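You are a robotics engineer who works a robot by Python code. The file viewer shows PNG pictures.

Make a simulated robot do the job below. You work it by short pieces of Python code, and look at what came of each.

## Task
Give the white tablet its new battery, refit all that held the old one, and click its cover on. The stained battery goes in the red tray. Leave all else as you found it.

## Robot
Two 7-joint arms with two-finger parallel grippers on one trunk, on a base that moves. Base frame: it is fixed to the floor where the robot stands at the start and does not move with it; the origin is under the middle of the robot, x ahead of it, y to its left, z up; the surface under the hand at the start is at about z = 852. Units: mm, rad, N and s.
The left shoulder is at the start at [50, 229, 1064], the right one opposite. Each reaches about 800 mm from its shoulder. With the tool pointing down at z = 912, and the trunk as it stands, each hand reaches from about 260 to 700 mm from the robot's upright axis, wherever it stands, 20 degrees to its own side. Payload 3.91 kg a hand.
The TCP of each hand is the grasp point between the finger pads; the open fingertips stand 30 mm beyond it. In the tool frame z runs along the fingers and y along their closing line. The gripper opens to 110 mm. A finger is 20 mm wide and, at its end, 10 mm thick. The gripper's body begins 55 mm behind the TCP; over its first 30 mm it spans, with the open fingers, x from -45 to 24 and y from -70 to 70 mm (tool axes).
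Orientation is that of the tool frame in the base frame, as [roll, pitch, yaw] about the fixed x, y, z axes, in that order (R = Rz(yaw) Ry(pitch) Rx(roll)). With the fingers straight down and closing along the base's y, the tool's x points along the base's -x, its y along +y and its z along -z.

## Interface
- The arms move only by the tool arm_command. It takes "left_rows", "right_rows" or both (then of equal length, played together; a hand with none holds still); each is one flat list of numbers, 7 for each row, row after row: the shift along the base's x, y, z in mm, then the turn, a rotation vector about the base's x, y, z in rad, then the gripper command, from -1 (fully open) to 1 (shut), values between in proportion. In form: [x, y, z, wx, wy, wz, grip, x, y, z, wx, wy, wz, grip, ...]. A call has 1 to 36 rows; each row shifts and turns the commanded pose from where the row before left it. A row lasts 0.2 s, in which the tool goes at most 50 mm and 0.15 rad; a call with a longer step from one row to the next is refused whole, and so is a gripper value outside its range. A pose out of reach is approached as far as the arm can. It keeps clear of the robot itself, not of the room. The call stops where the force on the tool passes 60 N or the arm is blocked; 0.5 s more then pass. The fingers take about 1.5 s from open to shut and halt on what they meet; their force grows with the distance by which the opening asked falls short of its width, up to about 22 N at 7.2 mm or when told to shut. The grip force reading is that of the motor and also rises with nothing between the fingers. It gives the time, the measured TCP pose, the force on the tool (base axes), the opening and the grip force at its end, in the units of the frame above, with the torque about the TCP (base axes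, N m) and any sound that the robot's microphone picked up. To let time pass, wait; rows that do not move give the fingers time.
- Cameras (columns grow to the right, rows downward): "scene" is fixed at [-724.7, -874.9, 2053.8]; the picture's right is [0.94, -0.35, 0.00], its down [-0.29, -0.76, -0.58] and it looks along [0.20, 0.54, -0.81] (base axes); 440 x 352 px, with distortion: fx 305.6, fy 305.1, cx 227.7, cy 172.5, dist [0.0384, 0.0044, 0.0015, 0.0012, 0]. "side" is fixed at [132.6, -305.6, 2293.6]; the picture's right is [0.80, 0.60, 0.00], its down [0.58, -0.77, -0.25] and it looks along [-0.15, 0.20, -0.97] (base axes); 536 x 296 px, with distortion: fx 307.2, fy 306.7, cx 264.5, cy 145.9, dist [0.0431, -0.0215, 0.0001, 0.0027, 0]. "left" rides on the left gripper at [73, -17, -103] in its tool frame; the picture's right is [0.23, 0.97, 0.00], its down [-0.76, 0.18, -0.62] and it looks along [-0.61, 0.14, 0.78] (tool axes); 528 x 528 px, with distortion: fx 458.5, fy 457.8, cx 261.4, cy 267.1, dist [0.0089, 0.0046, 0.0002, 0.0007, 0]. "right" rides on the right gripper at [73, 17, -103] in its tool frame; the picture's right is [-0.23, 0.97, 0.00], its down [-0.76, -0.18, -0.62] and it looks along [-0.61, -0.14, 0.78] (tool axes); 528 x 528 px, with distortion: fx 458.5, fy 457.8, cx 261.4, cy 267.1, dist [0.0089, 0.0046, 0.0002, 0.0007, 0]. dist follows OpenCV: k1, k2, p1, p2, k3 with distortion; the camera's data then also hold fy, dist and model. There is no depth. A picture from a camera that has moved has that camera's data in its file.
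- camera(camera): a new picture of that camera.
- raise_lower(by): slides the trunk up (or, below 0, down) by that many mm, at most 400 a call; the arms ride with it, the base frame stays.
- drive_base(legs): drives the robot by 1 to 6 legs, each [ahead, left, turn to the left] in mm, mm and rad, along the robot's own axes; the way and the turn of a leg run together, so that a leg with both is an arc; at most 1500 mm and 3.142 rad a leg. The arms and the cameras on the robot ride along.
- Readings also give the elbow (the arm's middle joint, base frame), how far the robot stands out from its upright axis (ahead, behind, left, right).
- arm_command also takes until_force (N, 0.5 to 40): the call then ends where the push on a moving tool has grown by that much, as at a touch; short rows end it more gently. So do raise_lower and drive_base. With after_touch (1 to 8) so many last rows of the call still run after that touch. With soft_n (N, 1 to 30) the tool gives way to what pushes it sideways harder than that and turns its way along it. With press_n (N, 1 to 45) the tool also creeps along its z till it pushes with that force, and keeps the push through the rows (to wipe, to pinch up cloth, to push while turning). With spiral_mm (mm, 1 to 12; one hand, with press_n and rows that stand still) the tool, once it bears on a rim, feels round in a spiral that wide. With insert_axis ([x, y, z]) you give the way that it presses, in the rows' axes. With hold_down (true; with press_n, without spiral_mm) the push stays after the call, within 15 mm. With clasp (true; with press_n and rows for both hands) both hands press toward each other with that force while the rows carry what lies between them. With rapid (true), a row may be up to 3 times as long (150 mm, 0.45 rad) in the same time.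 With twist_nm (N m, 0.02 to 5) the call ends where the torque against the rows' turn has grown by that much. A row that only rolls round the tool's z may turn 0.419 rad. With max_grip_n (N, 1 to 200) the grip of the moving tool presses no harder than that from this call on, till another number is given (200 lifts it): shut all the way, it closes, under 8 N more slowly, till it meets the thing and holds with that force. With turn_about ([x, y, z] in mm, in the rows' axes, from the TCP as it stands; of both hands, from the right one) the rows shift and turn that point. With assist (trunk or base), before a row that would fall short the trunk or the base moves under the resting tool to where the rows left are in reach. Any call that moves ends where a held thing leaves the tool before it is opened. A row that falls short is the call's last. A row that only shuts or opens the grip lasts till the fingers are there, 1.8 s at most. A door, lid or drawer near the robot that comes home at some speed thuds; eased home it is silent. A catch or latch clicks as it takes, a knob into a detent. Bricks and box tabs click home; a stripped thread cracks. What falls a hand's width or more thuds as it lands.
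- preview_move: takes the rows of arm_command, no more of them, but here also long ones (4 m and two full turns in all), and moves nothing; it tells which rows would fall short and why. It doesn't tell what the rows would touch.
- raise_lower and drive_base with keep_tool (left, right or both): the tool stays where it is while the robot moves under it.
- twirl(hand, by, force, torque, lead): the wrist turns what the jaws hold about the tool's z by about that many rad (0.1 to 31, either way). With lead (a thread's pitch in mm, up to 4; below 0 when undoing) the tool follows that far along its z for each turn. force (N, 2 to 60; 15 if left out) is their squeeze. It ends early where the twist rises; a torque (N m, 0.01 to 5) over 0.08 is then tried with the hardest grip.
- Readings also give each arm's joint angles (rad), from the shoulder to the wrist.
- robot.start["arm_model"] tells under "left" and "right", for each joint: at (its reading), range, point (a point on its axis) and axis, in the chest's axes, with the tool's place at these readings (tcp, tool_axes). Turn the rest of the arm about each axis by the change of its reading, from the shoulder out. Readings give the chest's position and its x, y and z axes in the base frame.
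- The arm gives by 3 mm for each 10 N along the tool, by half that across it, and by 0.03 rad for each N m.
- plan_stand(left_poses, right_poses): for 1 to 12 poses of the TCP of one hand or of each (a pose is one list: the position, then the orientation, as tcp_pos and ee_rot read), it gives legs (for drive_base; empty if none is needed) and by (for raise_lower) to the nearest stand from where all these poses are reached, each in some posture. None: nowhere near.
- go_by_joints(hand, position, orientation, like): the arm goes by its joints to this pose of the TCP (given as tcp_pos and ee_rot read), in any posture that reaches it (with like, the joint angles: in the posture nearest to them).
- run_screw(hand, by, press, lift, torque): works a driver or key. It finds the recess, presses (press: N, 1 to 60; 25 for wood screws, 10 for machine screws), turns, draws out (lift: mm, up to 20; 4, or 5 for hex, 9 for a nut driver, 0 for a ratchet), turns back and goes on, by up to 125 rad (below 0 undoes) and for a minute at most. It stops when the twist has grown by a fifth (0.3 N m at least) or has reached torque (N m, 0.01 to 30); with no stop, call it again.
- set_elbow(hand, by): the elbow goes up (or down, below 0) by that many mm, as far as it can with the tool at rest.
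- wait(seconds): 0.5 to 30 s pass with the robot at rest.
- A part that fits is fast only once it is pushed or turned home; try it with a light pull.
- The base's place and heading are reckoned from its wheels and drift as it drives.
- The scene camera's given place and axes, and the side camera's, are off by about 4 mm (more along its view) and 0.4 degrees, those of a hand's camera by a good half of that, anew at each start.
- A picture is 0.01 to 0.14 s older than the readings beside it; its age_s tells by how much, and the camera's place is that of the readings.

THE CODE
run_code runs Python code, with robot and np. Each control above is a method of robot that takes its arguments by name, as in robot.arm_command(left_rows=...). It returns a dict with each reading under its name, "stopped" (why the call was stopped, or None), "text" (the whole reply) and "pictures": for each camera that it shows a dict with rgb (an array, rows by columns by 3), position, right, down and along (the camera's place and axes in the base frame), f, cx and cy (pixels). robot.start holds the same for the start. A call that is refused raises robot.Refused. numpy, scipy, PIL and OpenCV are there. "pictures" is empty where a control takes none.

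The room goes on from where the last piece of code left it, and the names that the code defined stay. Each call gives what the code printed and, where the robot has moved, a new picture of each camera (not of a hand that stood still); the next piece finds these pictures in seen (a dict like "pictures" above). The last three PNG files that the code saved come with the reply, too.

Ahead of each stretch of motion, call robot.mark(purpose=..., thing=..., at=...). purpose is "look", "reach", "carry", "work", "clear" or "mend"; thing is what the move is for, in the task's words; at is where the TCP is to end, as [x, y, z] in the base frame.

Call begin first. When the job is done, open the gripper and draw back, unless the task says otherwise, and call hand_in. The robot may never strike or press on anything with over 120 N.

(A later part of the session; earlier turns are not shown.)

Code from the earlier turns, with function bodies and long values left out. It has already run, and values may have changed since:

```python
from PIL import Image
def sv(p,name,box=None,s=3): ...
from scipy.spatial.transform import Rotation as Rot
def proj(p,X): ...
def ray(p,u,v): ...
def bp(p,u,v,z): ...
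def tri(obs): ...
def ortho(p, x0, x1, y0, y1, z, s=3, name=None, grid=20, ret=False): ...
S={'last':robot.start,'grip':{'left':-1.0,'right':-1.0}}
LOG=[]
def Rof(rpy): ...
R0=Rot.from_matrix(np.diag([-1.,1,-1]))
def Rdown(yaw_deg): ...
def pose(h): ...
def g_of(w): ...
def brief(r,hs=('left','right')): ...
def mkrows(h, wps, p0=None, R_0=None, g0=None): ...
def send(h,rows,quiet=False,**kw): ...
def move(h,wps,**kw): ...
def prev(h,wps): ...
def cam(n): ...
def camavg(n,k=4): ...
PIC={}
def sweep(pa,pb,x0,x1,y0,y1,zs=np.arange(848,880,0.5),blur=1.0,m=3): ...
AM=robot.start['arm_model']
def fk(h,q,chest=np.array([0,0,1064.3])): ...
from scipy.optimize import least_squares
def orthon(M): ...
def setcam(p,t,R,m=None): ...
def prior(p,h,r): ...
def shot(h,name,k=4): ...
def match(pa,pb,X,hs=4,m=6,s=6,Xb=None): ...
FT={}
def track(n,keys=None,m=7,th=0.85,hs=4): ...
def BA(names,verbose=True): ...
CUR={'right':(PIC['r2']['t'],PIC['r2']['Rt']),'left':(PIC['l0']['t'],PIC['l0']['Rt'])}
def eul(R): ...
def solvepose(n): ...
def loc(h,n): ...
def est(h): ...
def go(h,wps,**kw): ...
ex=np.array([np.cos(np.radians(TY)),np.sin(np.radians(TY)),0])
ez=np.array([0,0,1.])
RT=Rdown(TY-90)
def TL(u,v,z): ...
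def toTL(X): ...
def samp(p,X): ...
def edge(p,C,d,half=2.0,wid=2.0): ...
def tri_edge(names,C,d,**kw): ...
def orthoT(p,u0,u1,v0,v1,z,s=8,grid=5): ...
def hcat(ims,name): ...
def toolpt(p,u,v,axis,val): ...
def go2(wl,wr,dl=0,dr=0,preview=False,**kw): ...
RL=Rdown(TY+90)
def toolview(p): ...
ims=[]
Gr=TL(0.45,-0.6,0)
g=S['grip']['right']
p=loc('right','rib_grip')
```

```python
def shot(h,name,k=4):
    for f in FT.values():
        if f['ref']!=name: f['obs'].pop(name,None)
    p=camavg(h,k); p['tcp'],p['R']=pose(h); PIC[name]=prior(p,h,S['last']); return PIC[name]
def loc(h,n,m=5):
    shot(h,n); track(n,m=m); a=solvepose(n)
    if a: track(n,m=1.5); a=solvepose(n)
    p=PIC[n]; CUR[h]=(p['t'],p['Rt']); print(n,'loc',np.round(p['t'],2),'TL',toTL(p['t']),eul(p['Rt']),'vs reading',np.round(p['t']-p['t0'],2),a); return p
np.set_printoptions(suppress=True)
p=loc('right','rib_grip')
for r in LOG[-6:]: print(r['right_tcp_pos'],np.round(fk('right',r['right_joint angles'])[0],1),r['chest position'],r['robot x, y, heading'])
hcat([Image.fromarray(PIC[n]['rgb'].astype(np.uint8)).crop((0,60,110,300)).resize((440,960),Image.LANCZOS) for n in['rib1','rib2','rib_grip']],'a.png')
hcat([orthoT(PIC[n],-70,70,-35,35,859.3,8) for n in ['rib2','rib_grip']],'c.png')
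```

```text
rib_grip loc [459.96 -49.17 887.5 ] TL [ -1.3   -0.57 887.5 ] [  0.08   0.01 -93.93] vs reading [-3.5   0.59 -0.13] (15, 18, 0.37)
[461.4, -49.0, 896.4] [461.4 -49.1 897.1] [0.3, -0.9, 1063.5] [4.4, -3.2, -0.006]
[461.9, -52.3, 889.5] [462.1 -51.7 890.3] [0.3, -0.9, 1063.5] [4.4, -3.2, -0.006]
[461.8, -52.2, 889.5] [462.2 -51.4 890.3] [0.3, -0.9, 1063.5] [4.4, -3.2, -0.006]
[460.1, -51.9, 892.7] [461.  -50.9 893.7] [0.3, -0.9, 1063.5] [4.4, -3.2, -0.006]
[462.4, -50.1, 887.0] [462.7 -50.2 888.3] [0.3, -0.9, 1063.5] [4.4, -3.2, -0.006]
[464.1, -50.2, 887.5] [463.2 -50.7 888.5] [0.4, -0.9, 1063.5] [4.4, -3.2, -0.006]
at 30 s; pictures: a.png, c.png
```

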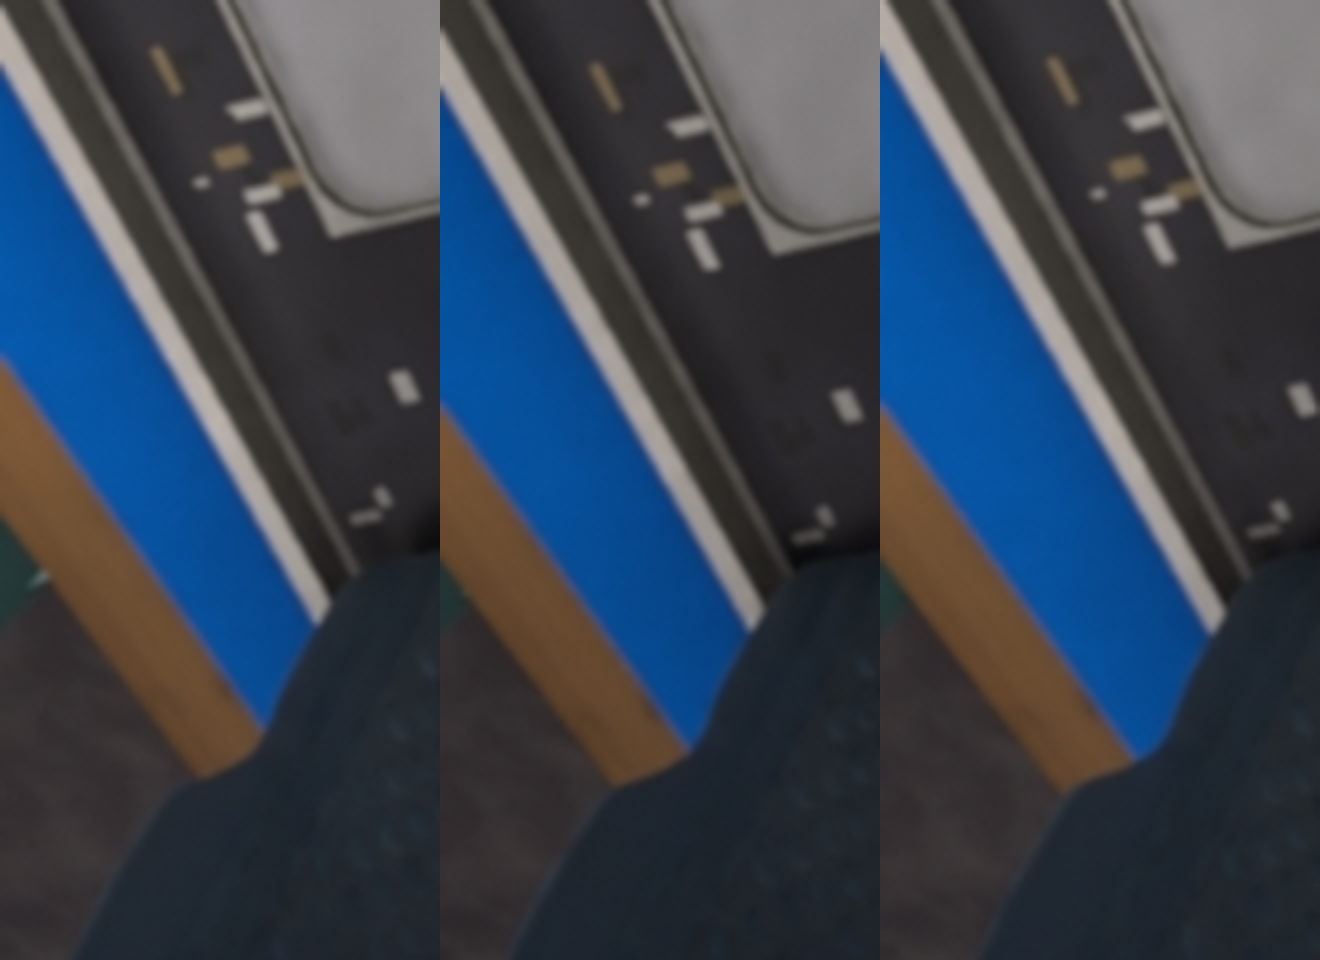

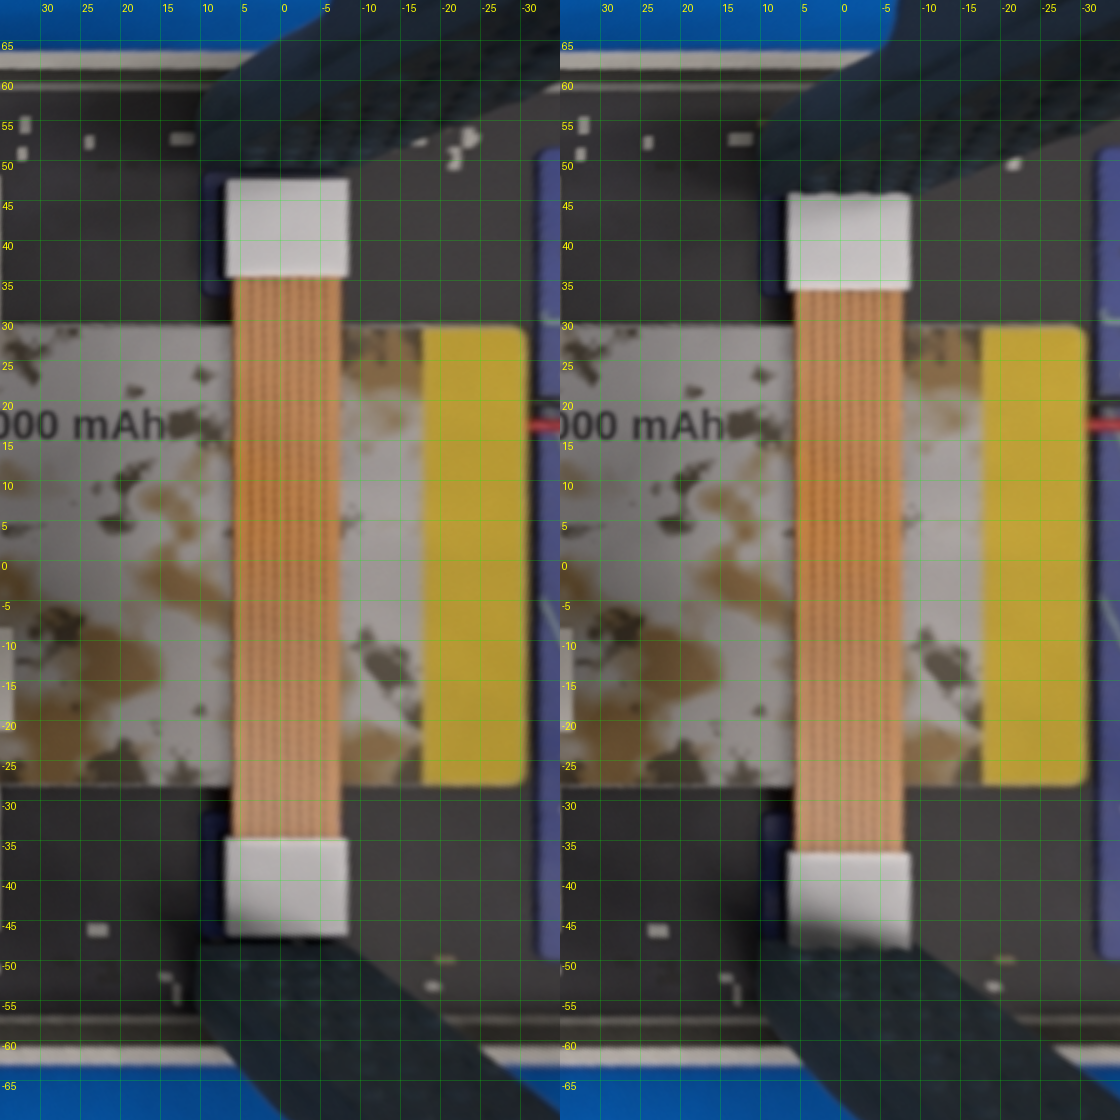

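```python
DT=np.array([2.7,-0.6,0])
def solvepose(n):
    p=PIC[n]; keys=[k for k in FT if n in FT[k]['obs']]
    if len(keys)<3: return 0
    X=np.array([FT[k]['X'] for k in keys]); U=np.array([FT[k]['obs'][n] for k in keys]); sg=np.array([5,5,.7,.001,.001,.02])
    def mk(v): return setcam(p,p['t0']-DT+v[:3],Rot.from_rotvec(v[3:])*p['R0'])
    def res(v):
        e=(proj(mk(v),X)-U).ravel()/0.35
        return np.concatenate([v/sg,np.sign(e)*np.sqrt(np.log1p(e*e))])
    s=least_squares(lambda v:np.concatenate([v/sg,(proj(mk(v),X)-U).ravel()/0.35]),np.zeros(6),loss='soft_l1',x_scale=[1,1,1,.001,.001,.001])
    s=least_squares(res,s.x,x_scale=[1,1,1,.001,.001,.001]); PIC[n]=mk(s.x)
    e=np.linalg.norm(proj(PIC[n],X)-U,axis=1)
    for k,ee in zip(keys,e):
        if ee>1.5: FT[k]['obs'].pop(n)
    return (int((e<=1.5).sum()),len(keys),round(float(np.median(e)),2))
def loc(h,n,m=5):
    p=shot(h,n); PIC[n]=setcam(p,p['t0']-DT,p['R0']); track(n,m=m); a=solvepose(n)
    if a: track(n,m=1.5); a=solvepose(n)
    p=PIC[n]; CUR[h]=(p['t'],p['Rt']); print(n,'loc',np.round(p['t'],2),'TL',toTL(p['t']),eul(p['Rt']),'tablet shift',np.round(p['t0']-p['t'],2),np.round(eul(p['R0'])[2]-eul(p['Rt'])[2],2),a); return p
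CUR['right']=est('right'); t=CUR['right'][0]
RB=np.array([584.,-42,0]); RRB=Rdown(-39)
robot.mark(purpose='carry',thing='ribbon across the battery',at=list(RB+883*ez))
go('right',[(t+4*ez,None,None,2),(t+20*ez+[3,0,0],None,None,8)])
p=loc('right','rib_up2'); sv(p,'a.png',(0,0,528,350),2.6); CUR['right']=est('right')
if S['last']['right_grip_width']>92 and abs(S['last']['right_wrist_force'][2])<1.5 and abs(p['t'][2]-p['t0'][2])<1.5:
    go('right',[(RB+[-6,0,904],RRB,None,17),(RB+888*ez,None,None,8)])
    go('right',[(CUR['right'][0]*[1,1,0]+879*ez,None,None,0.9)],until_force=2.5)
    p=shot('right','rib_down'); print(p['t'])
    sv(p,'b.png',(0,0,528,350),2.6)
```

```text
right pos [466.1, -50.3, 907.5] rot(deg) [  0.09   0.06 -93.88] F [-0.1, 0.5, 0.2] T [-0.01, 0.0, 0.01] w 92.9 gf 22.3
t 30.9 stopped None ["right joints allow a turn about the tool's z of: [3.665, -2.618]"]
rib_up2 loc [462.99 -49.72 906.57] TL [  1.75  -0.9  906.57] [  0.05   0.   -94.17] tablet shift [ 3.26 -0.08  1.55] 0.31 (20, 22, 0.38)
at 31 s; pictures: scene, right, side, a.png
```

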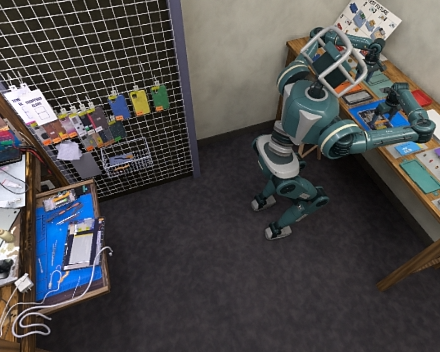

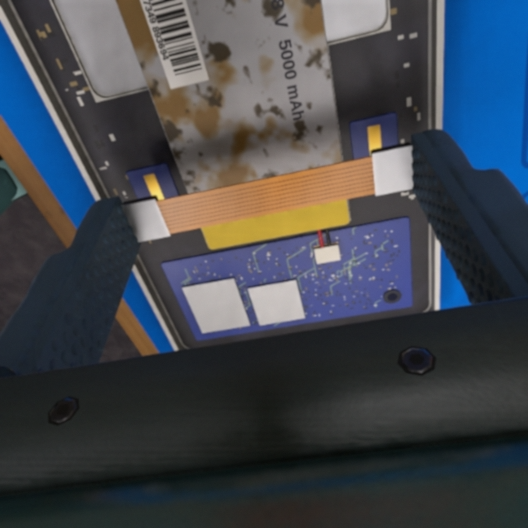

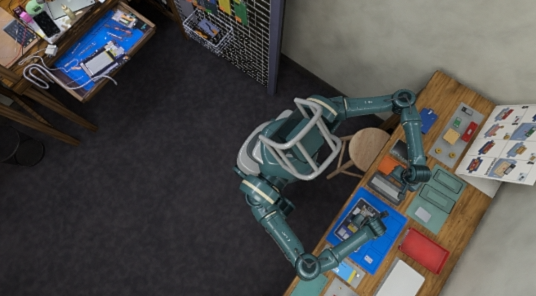

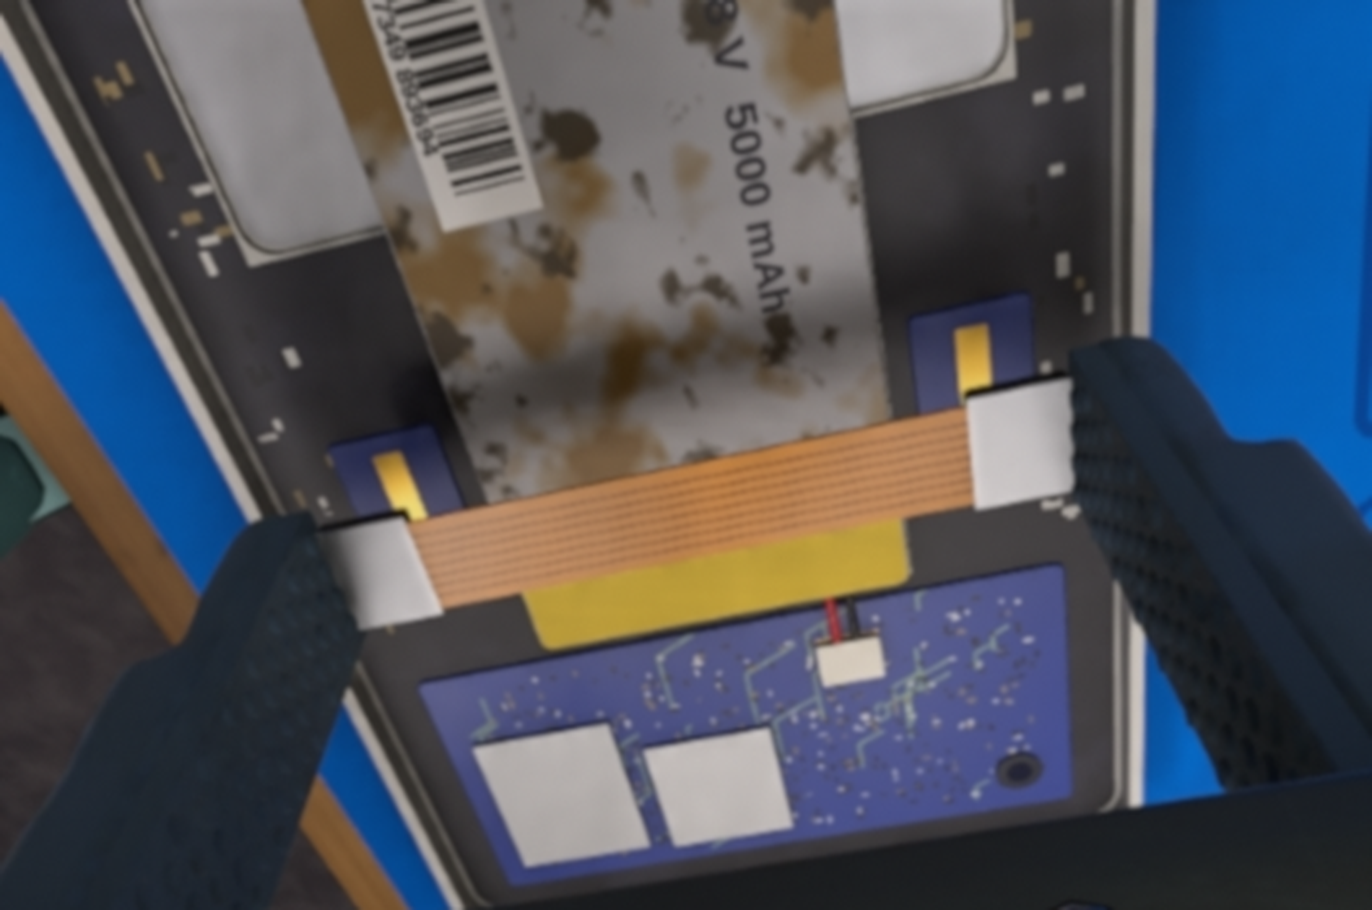

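```python
robot.mark(purpose='carry',thing='ribbon across the battery',at=list(RB+883*ez))
go('right',[(RB+[-6,0,904],RRB,None,17),(RB+888*ez,None,None,8)])
go('right',[(CUR['right'][0]*[1,1,0]+879*ez,None,None,0.9)],until_force=2.5)
p=shot('right','rib_down'); print(p['t'])
sv(p,'b.png',(0,0,528,350),2.6)
ps=camavg('side',8); pc=camavg('scene',8); PIC['side1']=ps; PIC['scene1']=pc
sv(ps,'a.png',(220,80,460,296),5)
sv(pc,'c.png',(230,60,440,300),5)
```

```text
right pos [584.1, -43.9, 887.6] rot(deg) [  0.02   0.06 -39.22] F [0.3, 0.6, 0.0] T [0.01, 0.0, 0.05] w 92.9 gf 21.6
t 33.3 stopped None ["right joints allow a turn about the tool's z of: [4.712, -1.222]"]
right pos [583.7, -41.7, 881.8] rot(deg) [  0.02  -0.06 -39.22] F [-0.8, 0.0, 0.8] T [0.0, 0.01, -0.02] w 92.9 gf 21.8
t 35.8 stopped stopped in row 10 (right hand): the force on the tool changed by as much as was asked; the commanded pose now lies on the row's line, as far along as the tool got ["right joints allow a turn about the tool's z of: [4.712, -1.222]", "stopped in row 10 (right hand): the force on the tool changed by as much as was asked; the commanded pose now lies on the row's line, as far along as the tool got"]
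[583.98821744 -42.17900789 882.32779621]
at 36 s; pictures: scene, right, side, b.png, a.png, c.png
```

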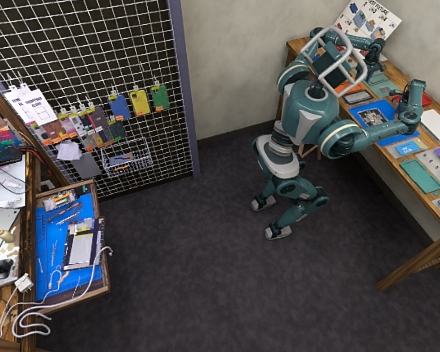

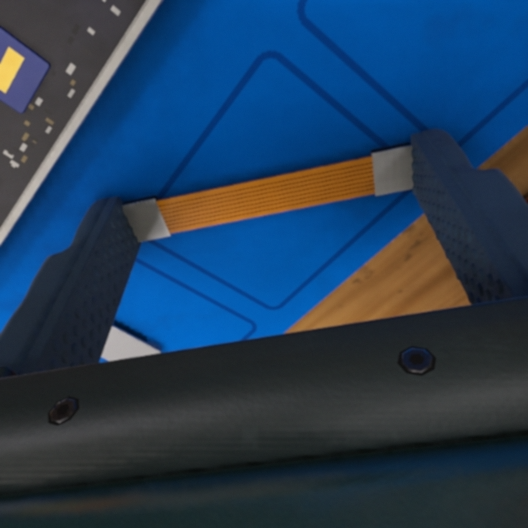

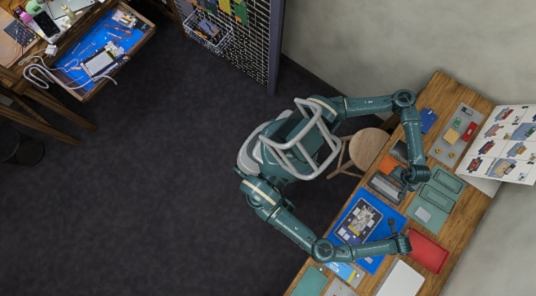

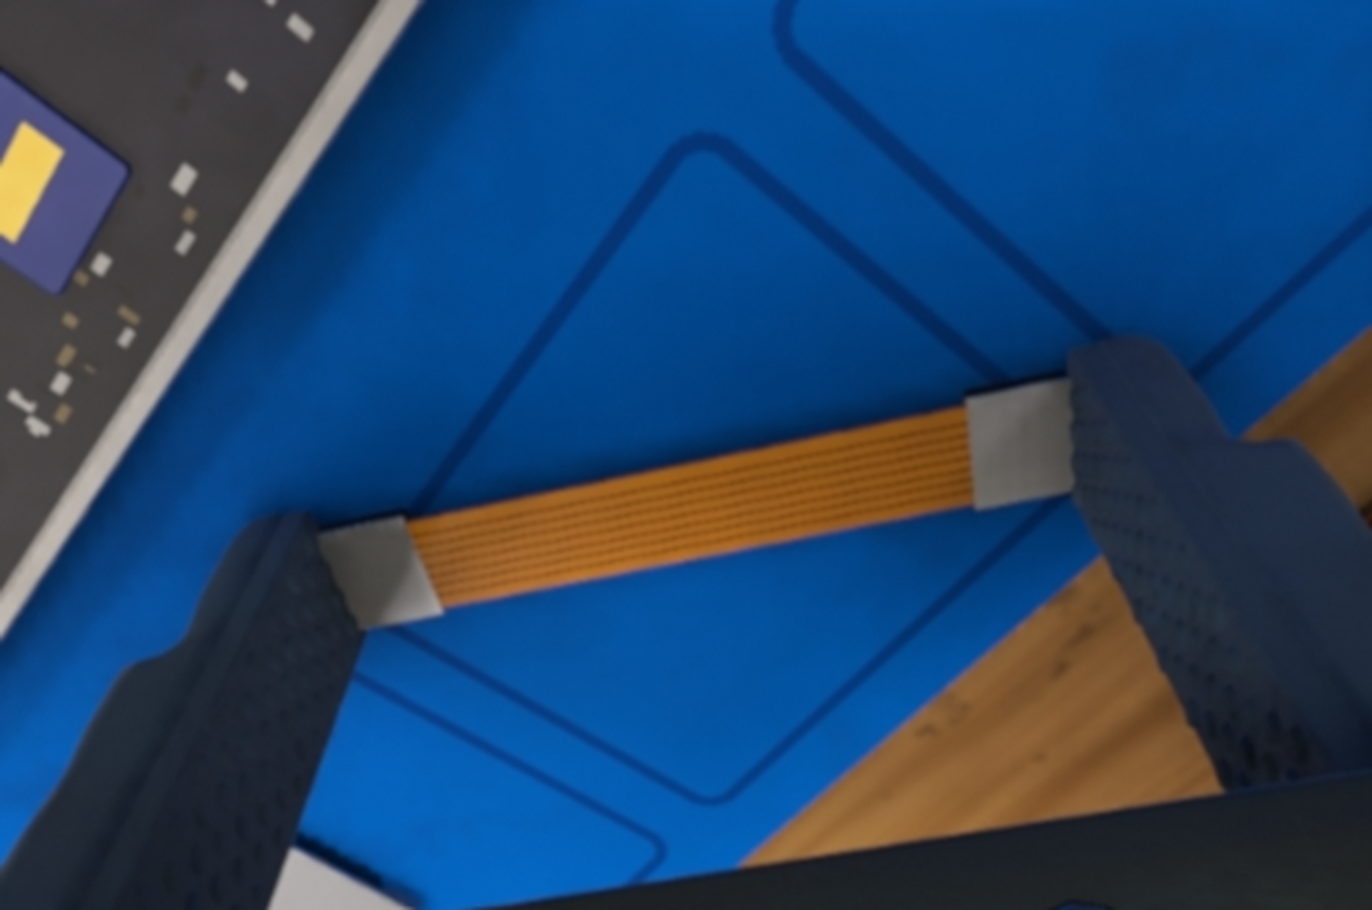

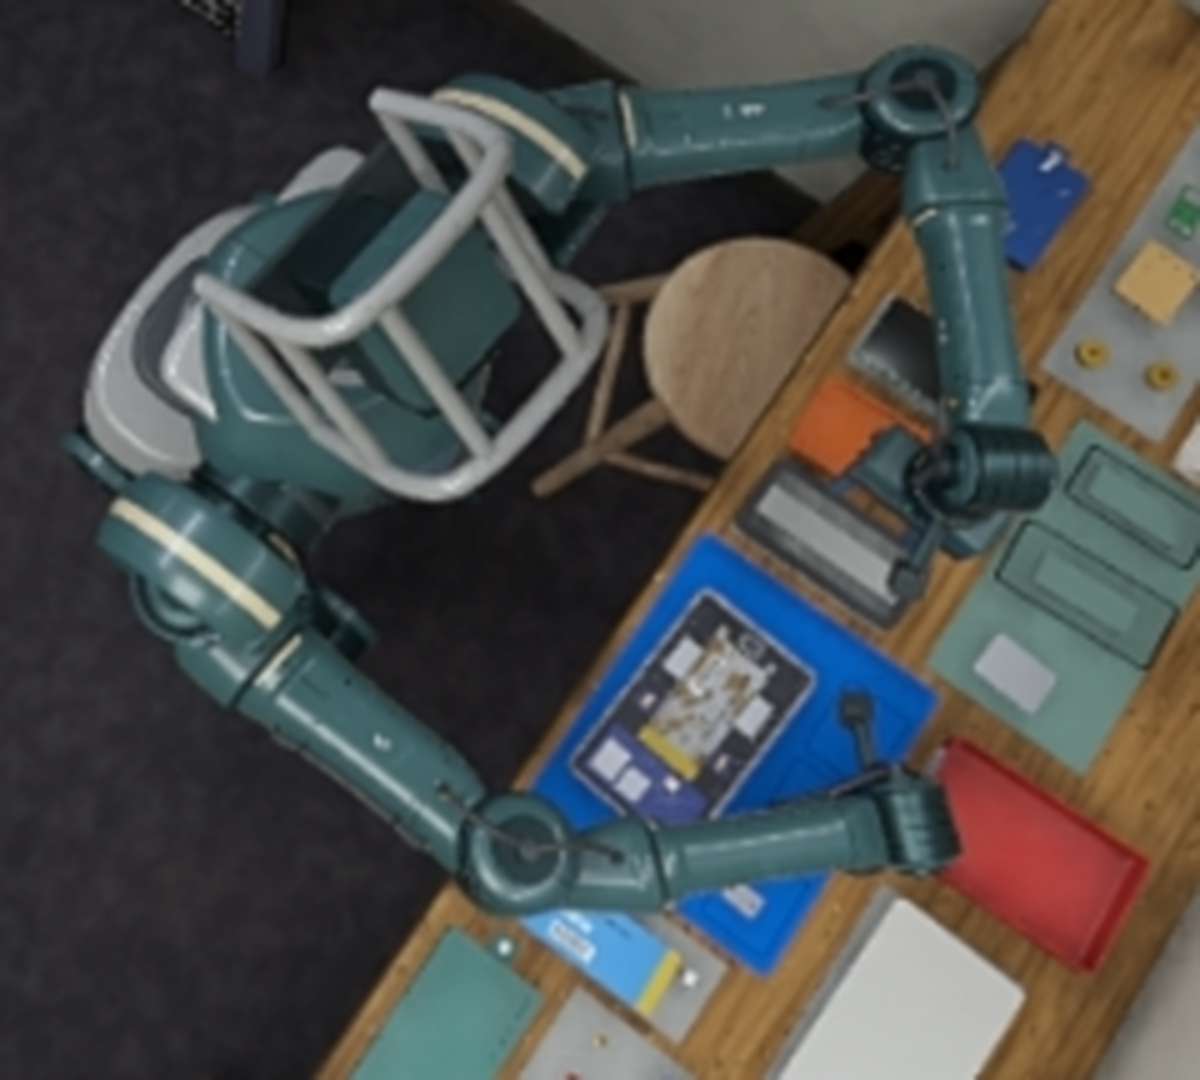

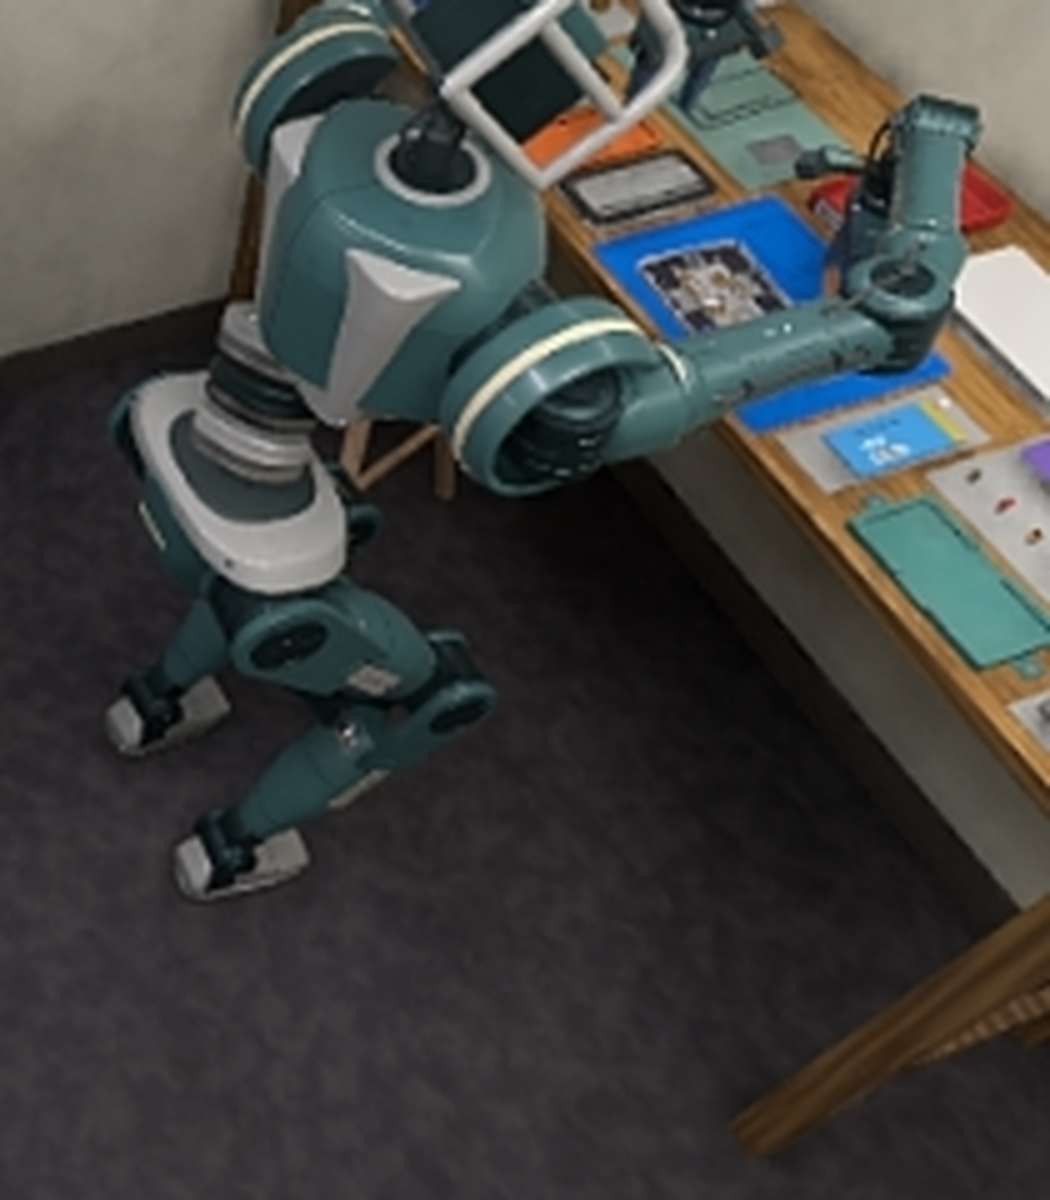

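```python
A=lambda a,b:(220+a/5-.5,80+b/5-.5); C=lambda a,b:(230+a/5-.5,60+b/5-.5)
print('stool foot',bp(ps,*A(540,490),0))
for z in (450,600): print('seat',[np.round(bp(ps,*A(*q),z)) for q in [(645,340),(720,455),(760,238),(670,410)]])
print('stool feet scene',bp(pc,*C(445,495),0))
print('knee',tri([(ps,*A(350,630)),(pc,*C(465,670))]))
print('feet',bp(pc,*C(305,860),0),bp(pc,*C(228,700),0),bp(pc,*C(110,735),0))
print('cover far-left',tri([(ps,*A(1025,995)),(pc,*C(1015,246))]))
print('tray far-right',tri([(ps,*A(1092,970)),(pc,*C(1008,203))]))
ortho(ps,560,880,-330,130,875,3,'a.png',20); ortho(pc,560,880,-330,130,875,3,'b.png',20)
sv(pc,'c.png',(390,85,440,160),14)
def ps_(l=None,r=None):
    kw={}
    if l: kw['left_poses']=[list(map(float,list(p)+list(R.as_euler('xyz')))) for p,R in l]
    if r: kw['right_poses']=[list(map(float,list(p)+list(R.as_euler('xyz')))) for p,R in r]
    print(robot.plan_stand(**kw)['text'])
ps_(l=[([720,35,890],Rdown(180))]); ps_(l=[([760,35,890],Rdown(0))]); ps_(r=[([720,35,890],Rdown(0))])
ps_(l=[([730,-45,900],Rdown(0))],r=[([730,-270,900],Rdown(0))])
```

```text
stool foot [294.70118839 262.90640383   0.        ]
seat [array([261., 384., 450.]), array([411., 317., 450.]), array([303., 581., 450.]), array([333., 328., 450.])]
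seat [array([251., 328., 600.]), array([389., 267., 600.]), array([289., 509., 600.]), array([317., 276., 600.])]
stool feet scene [567.2597346  364.72604302   0.        ]
knee (array([ 184.61872176, -125.9689497 ,  407.84032419]), [array([-0.1,  1.8]), array([-1.5, -0.9])])
feet [  32.57472549 -152.15450391    0.        ] [ 45.96175526 128.50692139   0.        ] [-149.74071048  135.78682055    0.        ]
cover far-left (array([808.51229144, -58.25421219, 843.86733068]), [array([-0.1, -0.7]), array([0.5, 0.1])])
tray far-right (array([838.02807065,  -7.03231811, 854.53265757]), [array([-0.1, -0.9]), array([0.7, 0.2])])
legs: [[225.0, -75.0, 0.0]]
by: 0.0
legs: [[225.0, -150.0, 0.0]]
by: 0.0
legs: [[150.0, -75.0, 0.0], [0.0, 0.0, 0.524]]
by: 0.0
legs: [[225.0, -150.0, 0.0]]
by: 0.0
at 36 s; pictures: scene, side, a.png, b.png, c.png
```

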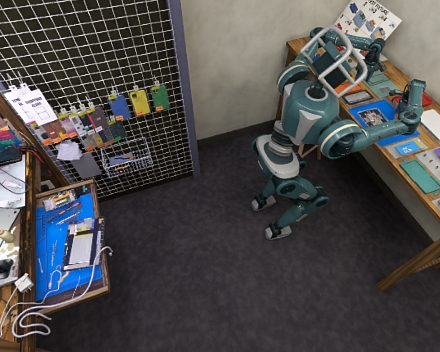

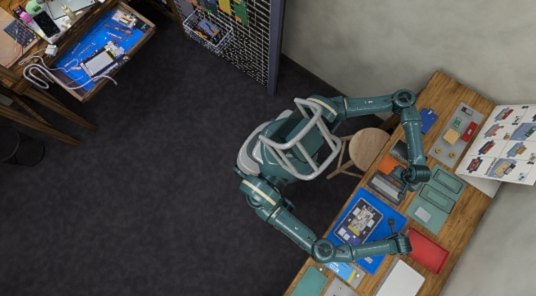

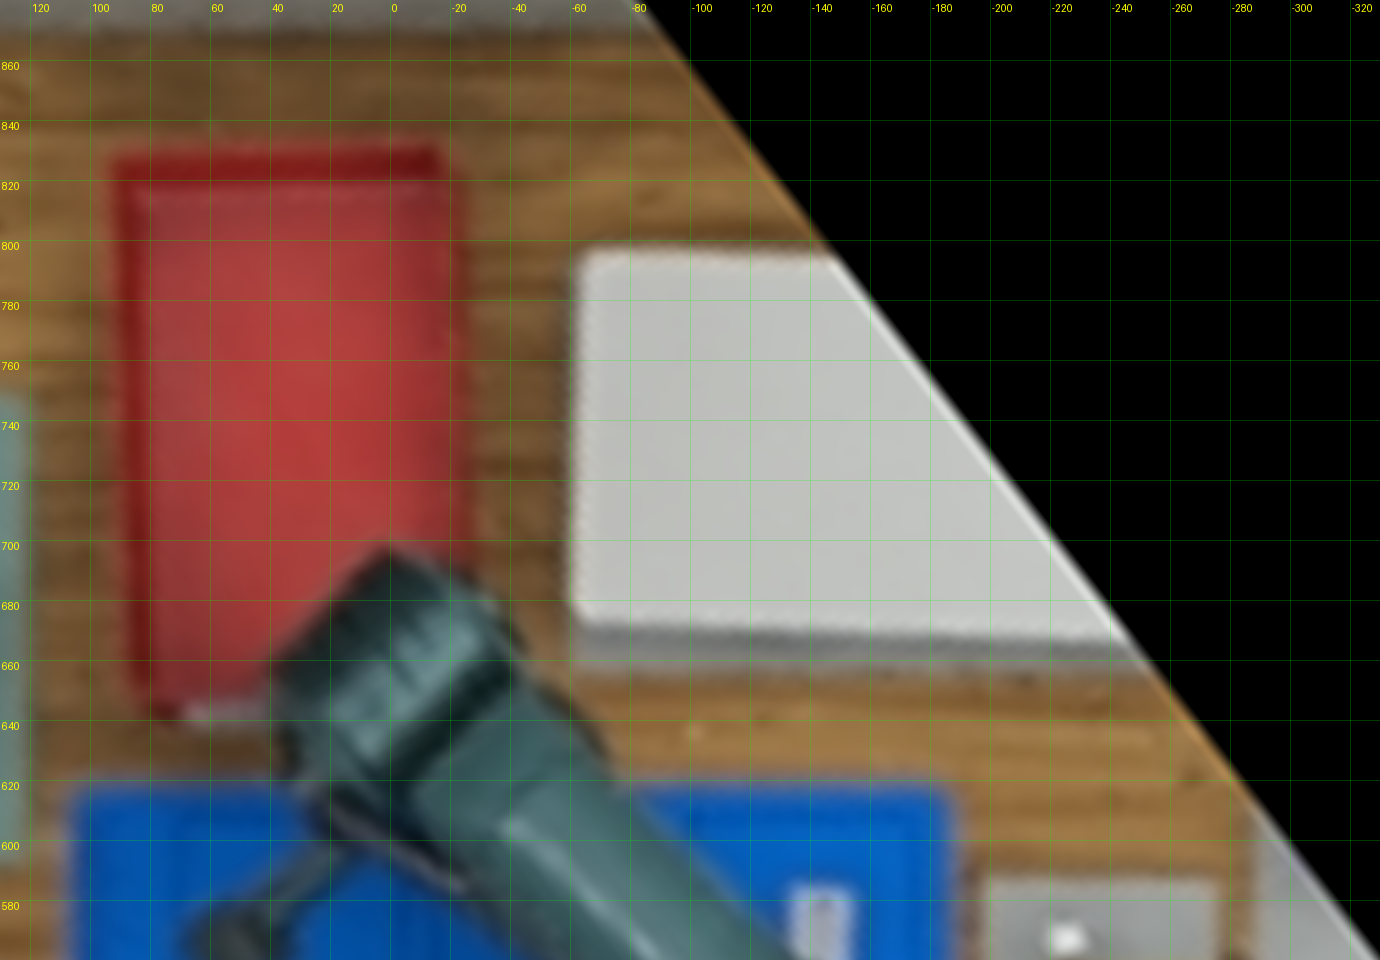

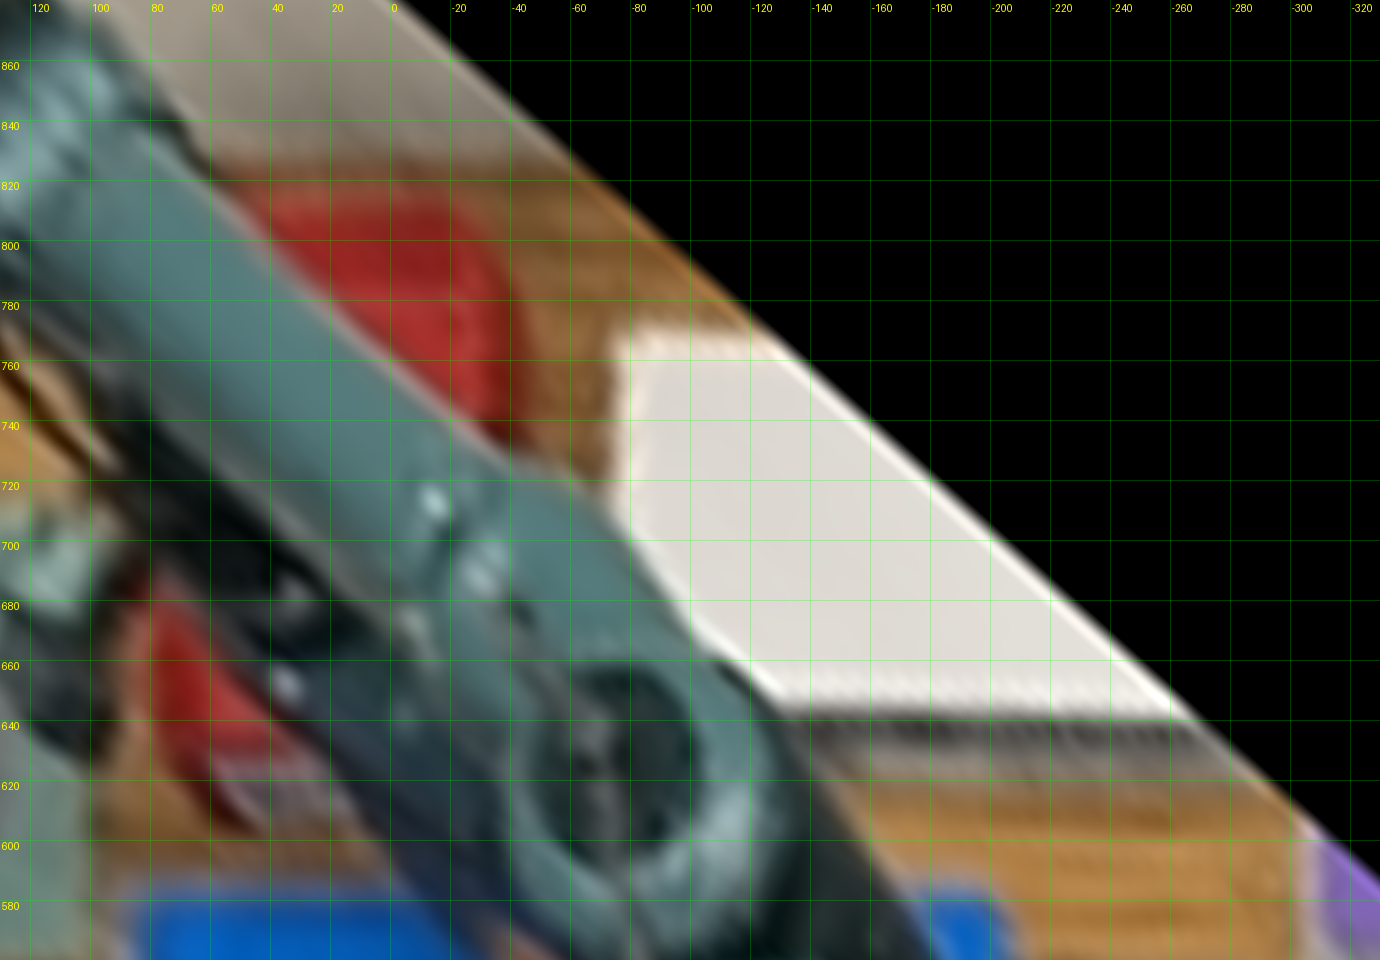

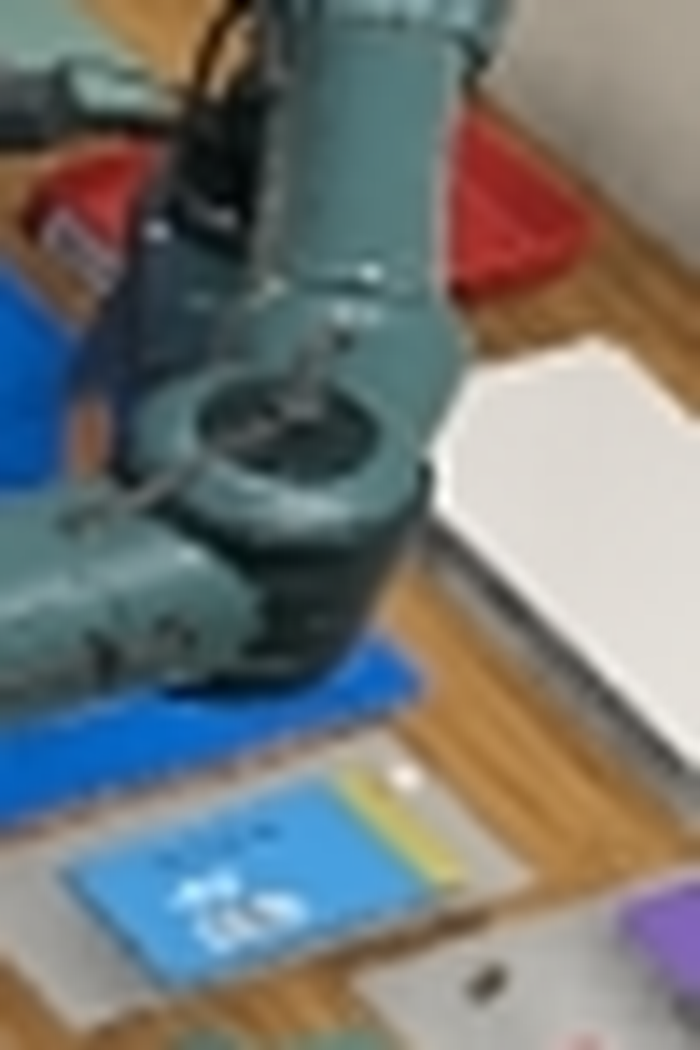

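```python
Lp=[([470,52,888],RL),([467,3,888],RL),([722,35,888],Rdown(180)),([740,-45,890],Rdown(88)),([472,76,892],RL)]
Rp=[([478,-238,890],Rdown(1)),([467,3,888],RT),([735,-275,890],Rdown(-92)),([456,-152,892],RT),([464,-50,888],RT)]
ps_(Lp,Rp)
ps_([Lp[3],Lp[4]],[Rp[2],Rp[3]])
ps_(Lp[:3],[Rp[0],Rp[1],Rp[4]])
def ik(h,p,R,base=(0,0),cz=1064,q0=None,tries=1):
    m=AM[h]; lo,hi=np.array(m['range']).T; q0=np.array(S['last'][h+'_joint angles'] if q0 is None else q0); ch=np.array([base[0],base[1],cz])
    def res(q):
        a,b=fk(h,q,ch); return np.concatenate([a-p,200*(b*R.inv()).as_rotvec(),0.3*(q-q0)])
    s=least_squares(res,np.clip(q0,lo+.03,hi-.03),bounds=(lo+.02,hi-.02)); return round(float(np.linalg.norm(s.fun[:6])),1),np.round(s.x,2)
for b in [(150,-100),(175,-90),(190,-70)]:
    print(b)
    for h,PP in (('left',Lp),('right',Rp)):
        for p_,R_ in PP: print('  ',h,p_,*ik(h,np.array(p_,float),R_,b))
# tray from here with a lean
for tilt in (15,25,35):
    for yaw in (180,165):
        print(tilt,yaw,ik('left',np.array([715,40,900.]),Rot.from_euler('y',-np.radians(tilt))*Rdown(yaw)))
```

```text
legs: [[225.0, -150.0, 0.0]]
by: -100.0
legs: [[225.0, -150.0, 0.0]]
by: -100.0
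legs: [[150.0, -75.0, 0.0], [0.0, 0.0, -0.262]]
by: 0.0
(150, -100)
   left [470, 52, 888] 0.0 [ 1.73  0.84 -1.69  2.32 -1.49  1.5  -0.18]
   left [467, 3, 888] 0.0 [ 1.72  0.66 -1.67  2.26 -1.48  1.49 -0.04]
   left [722, 35, 888] 0.0 [ 1.7   0.39 -1.75  1.17 -1.41  1.5   0.77]
   left [740, -45, 890] 0.0 [ 1.65  0.12 -1.69  0.89 -1.44  1.54 -0.84]
   left [472, 76, 892] 0.0 [ 1.75  0.94 -1.69  2.33 -1.48  1.52 -0.26]
   right [478, -238, 890] 0.0 [ 1.73  0.79 -1.68  2.27 -1.48  1.5  -1.68]
   right [467, 3, 888] 0.0 [ 1.81 -0.06 -1.73  1.73 -1.35  1.36  0.25]
   right [735, -275, 890] 0.0 [ 1.7   0.44 -1.75  1.12 -1.41  1.51 -0.87]
   right [456, -152, 892] 0.0 [ 1.82  0.46 -1.74  2.2  -1.42  1.39  0.22]
   right [464, -50, 888] 0.0 [ 1.82  0.11 -1.73  1.91 -1.38  1.36  0.27]
(175, -90)
   left [470, 52, 888] 0.0 [ 1.73  0.82 -1.68  2.39 -1.49  1.5  -0.07]
   left [467, 3, 888] 0.0 [ 1.73  0.62 -1.67  2.33 -1.48  1.48  0.06]
   left [722, 35, 888] 0.0 [ 1.71  0.43 -1.75  1.31 -1.42  1.48  0.86]
   left [740, -45, 890] 0.0 [ 1.66  0.17 -1.69  1.06 -1.44  1.53 -0.73]
   left [472, 76, 892] 0.0 [ 1.75  0.92 -1.68  2.41 -1.48  1.51 -0.16]
   right [478, -238, 890] 0.0 [ 1.74  0.84 -1.68  2.37 -1.48  1.5  -1.63]
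   right [467, 3, 888] 0.0 [ 1.83 -0.04 -1.73  1.83 -1.36  1.35  0.33]
   right [735, -275, 890] 0.0 [ 1.71  0.54 -1.76  1.29 -1.42  1.5  -0.8 ]
   right [456, -152, 892] 0.0 [ 1.83  0.48 -1.73  2.3  -1.43  1.39  0.29]
   right [464, -50, 888] 0.0 [ 1.82  0.12 -1.73  2.01 -1.39  1.35  0.35]
(190, -70)
   left [470, 52, 888] 0.0 [ 1.73  0.73 -1.67  2.42 -1.48  1.49  0.03]
   left [467, 3, 888] 0.0 [ 1.73  0.53 -1.66  2.34 -1.48  1.47  0.15]
   left [722, 35, 888] 0.0 [ 1.72  0.41 -1.75  1.37 -1.41  1.48  0.94]
   left [740, -45, 890] 0.0 [ 1.67  0.15 -1.69  1.1  -1.44  1.52 -0.66]
   left [472, 76, 892] 0.0 [ 1.75  0.84 -1.67  2.44 -1.47  1.5  -0.05]
   right [478, -238, 890] 0.0 [ 1.74  0.93 -1.68  2.44 -1.48  1.51 -1.65]
   right [467, 3, 888] 0.0 [ 1.84  0.01 -1.72  1.94 -1.37  1.34  0.39]
   right [735, -275, 890] 0.0 [ 1.72  0.62 -1.76  1.38 -1.43  1.49 -0.79]
   right [456, -152, 892] 0.0 [ 1.83  0.55 -1.73  2.39 -1.43  1.4   0.31]
   right [464, -50, 888] 0.0 [ 1.83  0.18 -1.72  2.11 -1.41  1.35  0.4 ]
15 180 (24.4, array([ 1.61, -0.23, -1.71,  0.13, -1.52,  1.26,  0.37]))
15 165 (24.4, array([ 1.61, -0.23, -1.73,  0.13, -1.51,  1.26,  0.11]))
25 180 (2.4, array([ 1.6 , -0.25, -1.8 ,  0.13, -1.51,  1.16,  0.41]))
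25 165 (2.4, array([ 1.6 , -0.25, -1.8 ,  0.13, -1.51,  1.16,  0.15]))
35 180 (0.0, array([ 1.61,  0.01, -1.74,  0.69, -1.84,  1.04,  0.81]))
35 165 (0.0, array([ 1.62,  0.01, -1.75,  0.69, -1.83,  1.04,  0.55]))
at 36 s; pictures: scene, side
```

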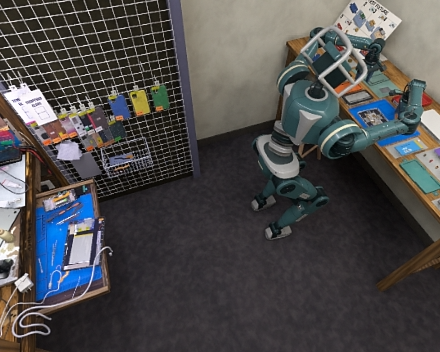

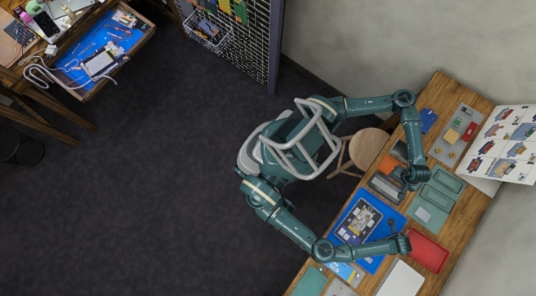

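```python
DT=np.array([3.0,-0.4,0])
CUR['right']=est('right');CUR['left']=est('left'); t=CUR['right'][0]
pl=shot('left','l1')
robot.mark(purpose='clear',thing='ribbon across the battery',at=list(t+22*ez))
go('right',[(t+0.3*ez,None,103,5),(t+0.6*ez,None,103,5),(t+1*ez,None,103,5),(t+22*ez,None,103,10)])
p=shot('right','rib_left'); sv(p,'a.png',(0,0,528,350),1.6)
Gs=TL(0.3,101,0)+DT
robot.mark(purpose='reach',thing='speaker over the battery end',at=list(Gs+925*ez))
go2([([471,80,955],RL,60,15),(Gs+925*ez,RL,60,12)],[([560,-80,950],Rdown(-28),103,28),([470,-225,975],Rdown(1),85,28)],dl=1)
p=shot('right','nb0'); sv(p,'b.png',(0,0,528,350),2.6)
p=shot('left','l2'); sv(p,'c.png',(0,0,528,380),2.6)
```

```text
right pos [583.7, -40.9, 905.7] rot(deg) [  0.02  -0.06 -39.22] F [0.2, 0.3, -0.4] T [0.01, 0.01, -0.01] w 102.8 gf 0.0
t 37.7 stopped None ["right joints allow a turn about the tool's z of: [4.712, -1.222]"]
left pos [471.0, 51.7, 924.3] rot(deg) [-0.09 -0.11 85.86] F [0.3, 0.2, 0.0] T [0.01, -0.02, 0.01] w 59.8 gf 0.0
right pos [471.3, -223.8, 973.6] rot(deg) [ 0.09 -0.06  0.84] F [-0.8, -0.4, -0.3] T [0.02, 0.01, 0.02] w 85.1 gf 0.1
t 40.8 stopped None ["left joints allow a turn about the tool's z of: [2.443, -3.491]", "right joints allow a turn about the tool's z of: [5.411, -0.698]"]
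at 41 s; pictures: scene, right, left, side, a.png, b.png, c.png
```

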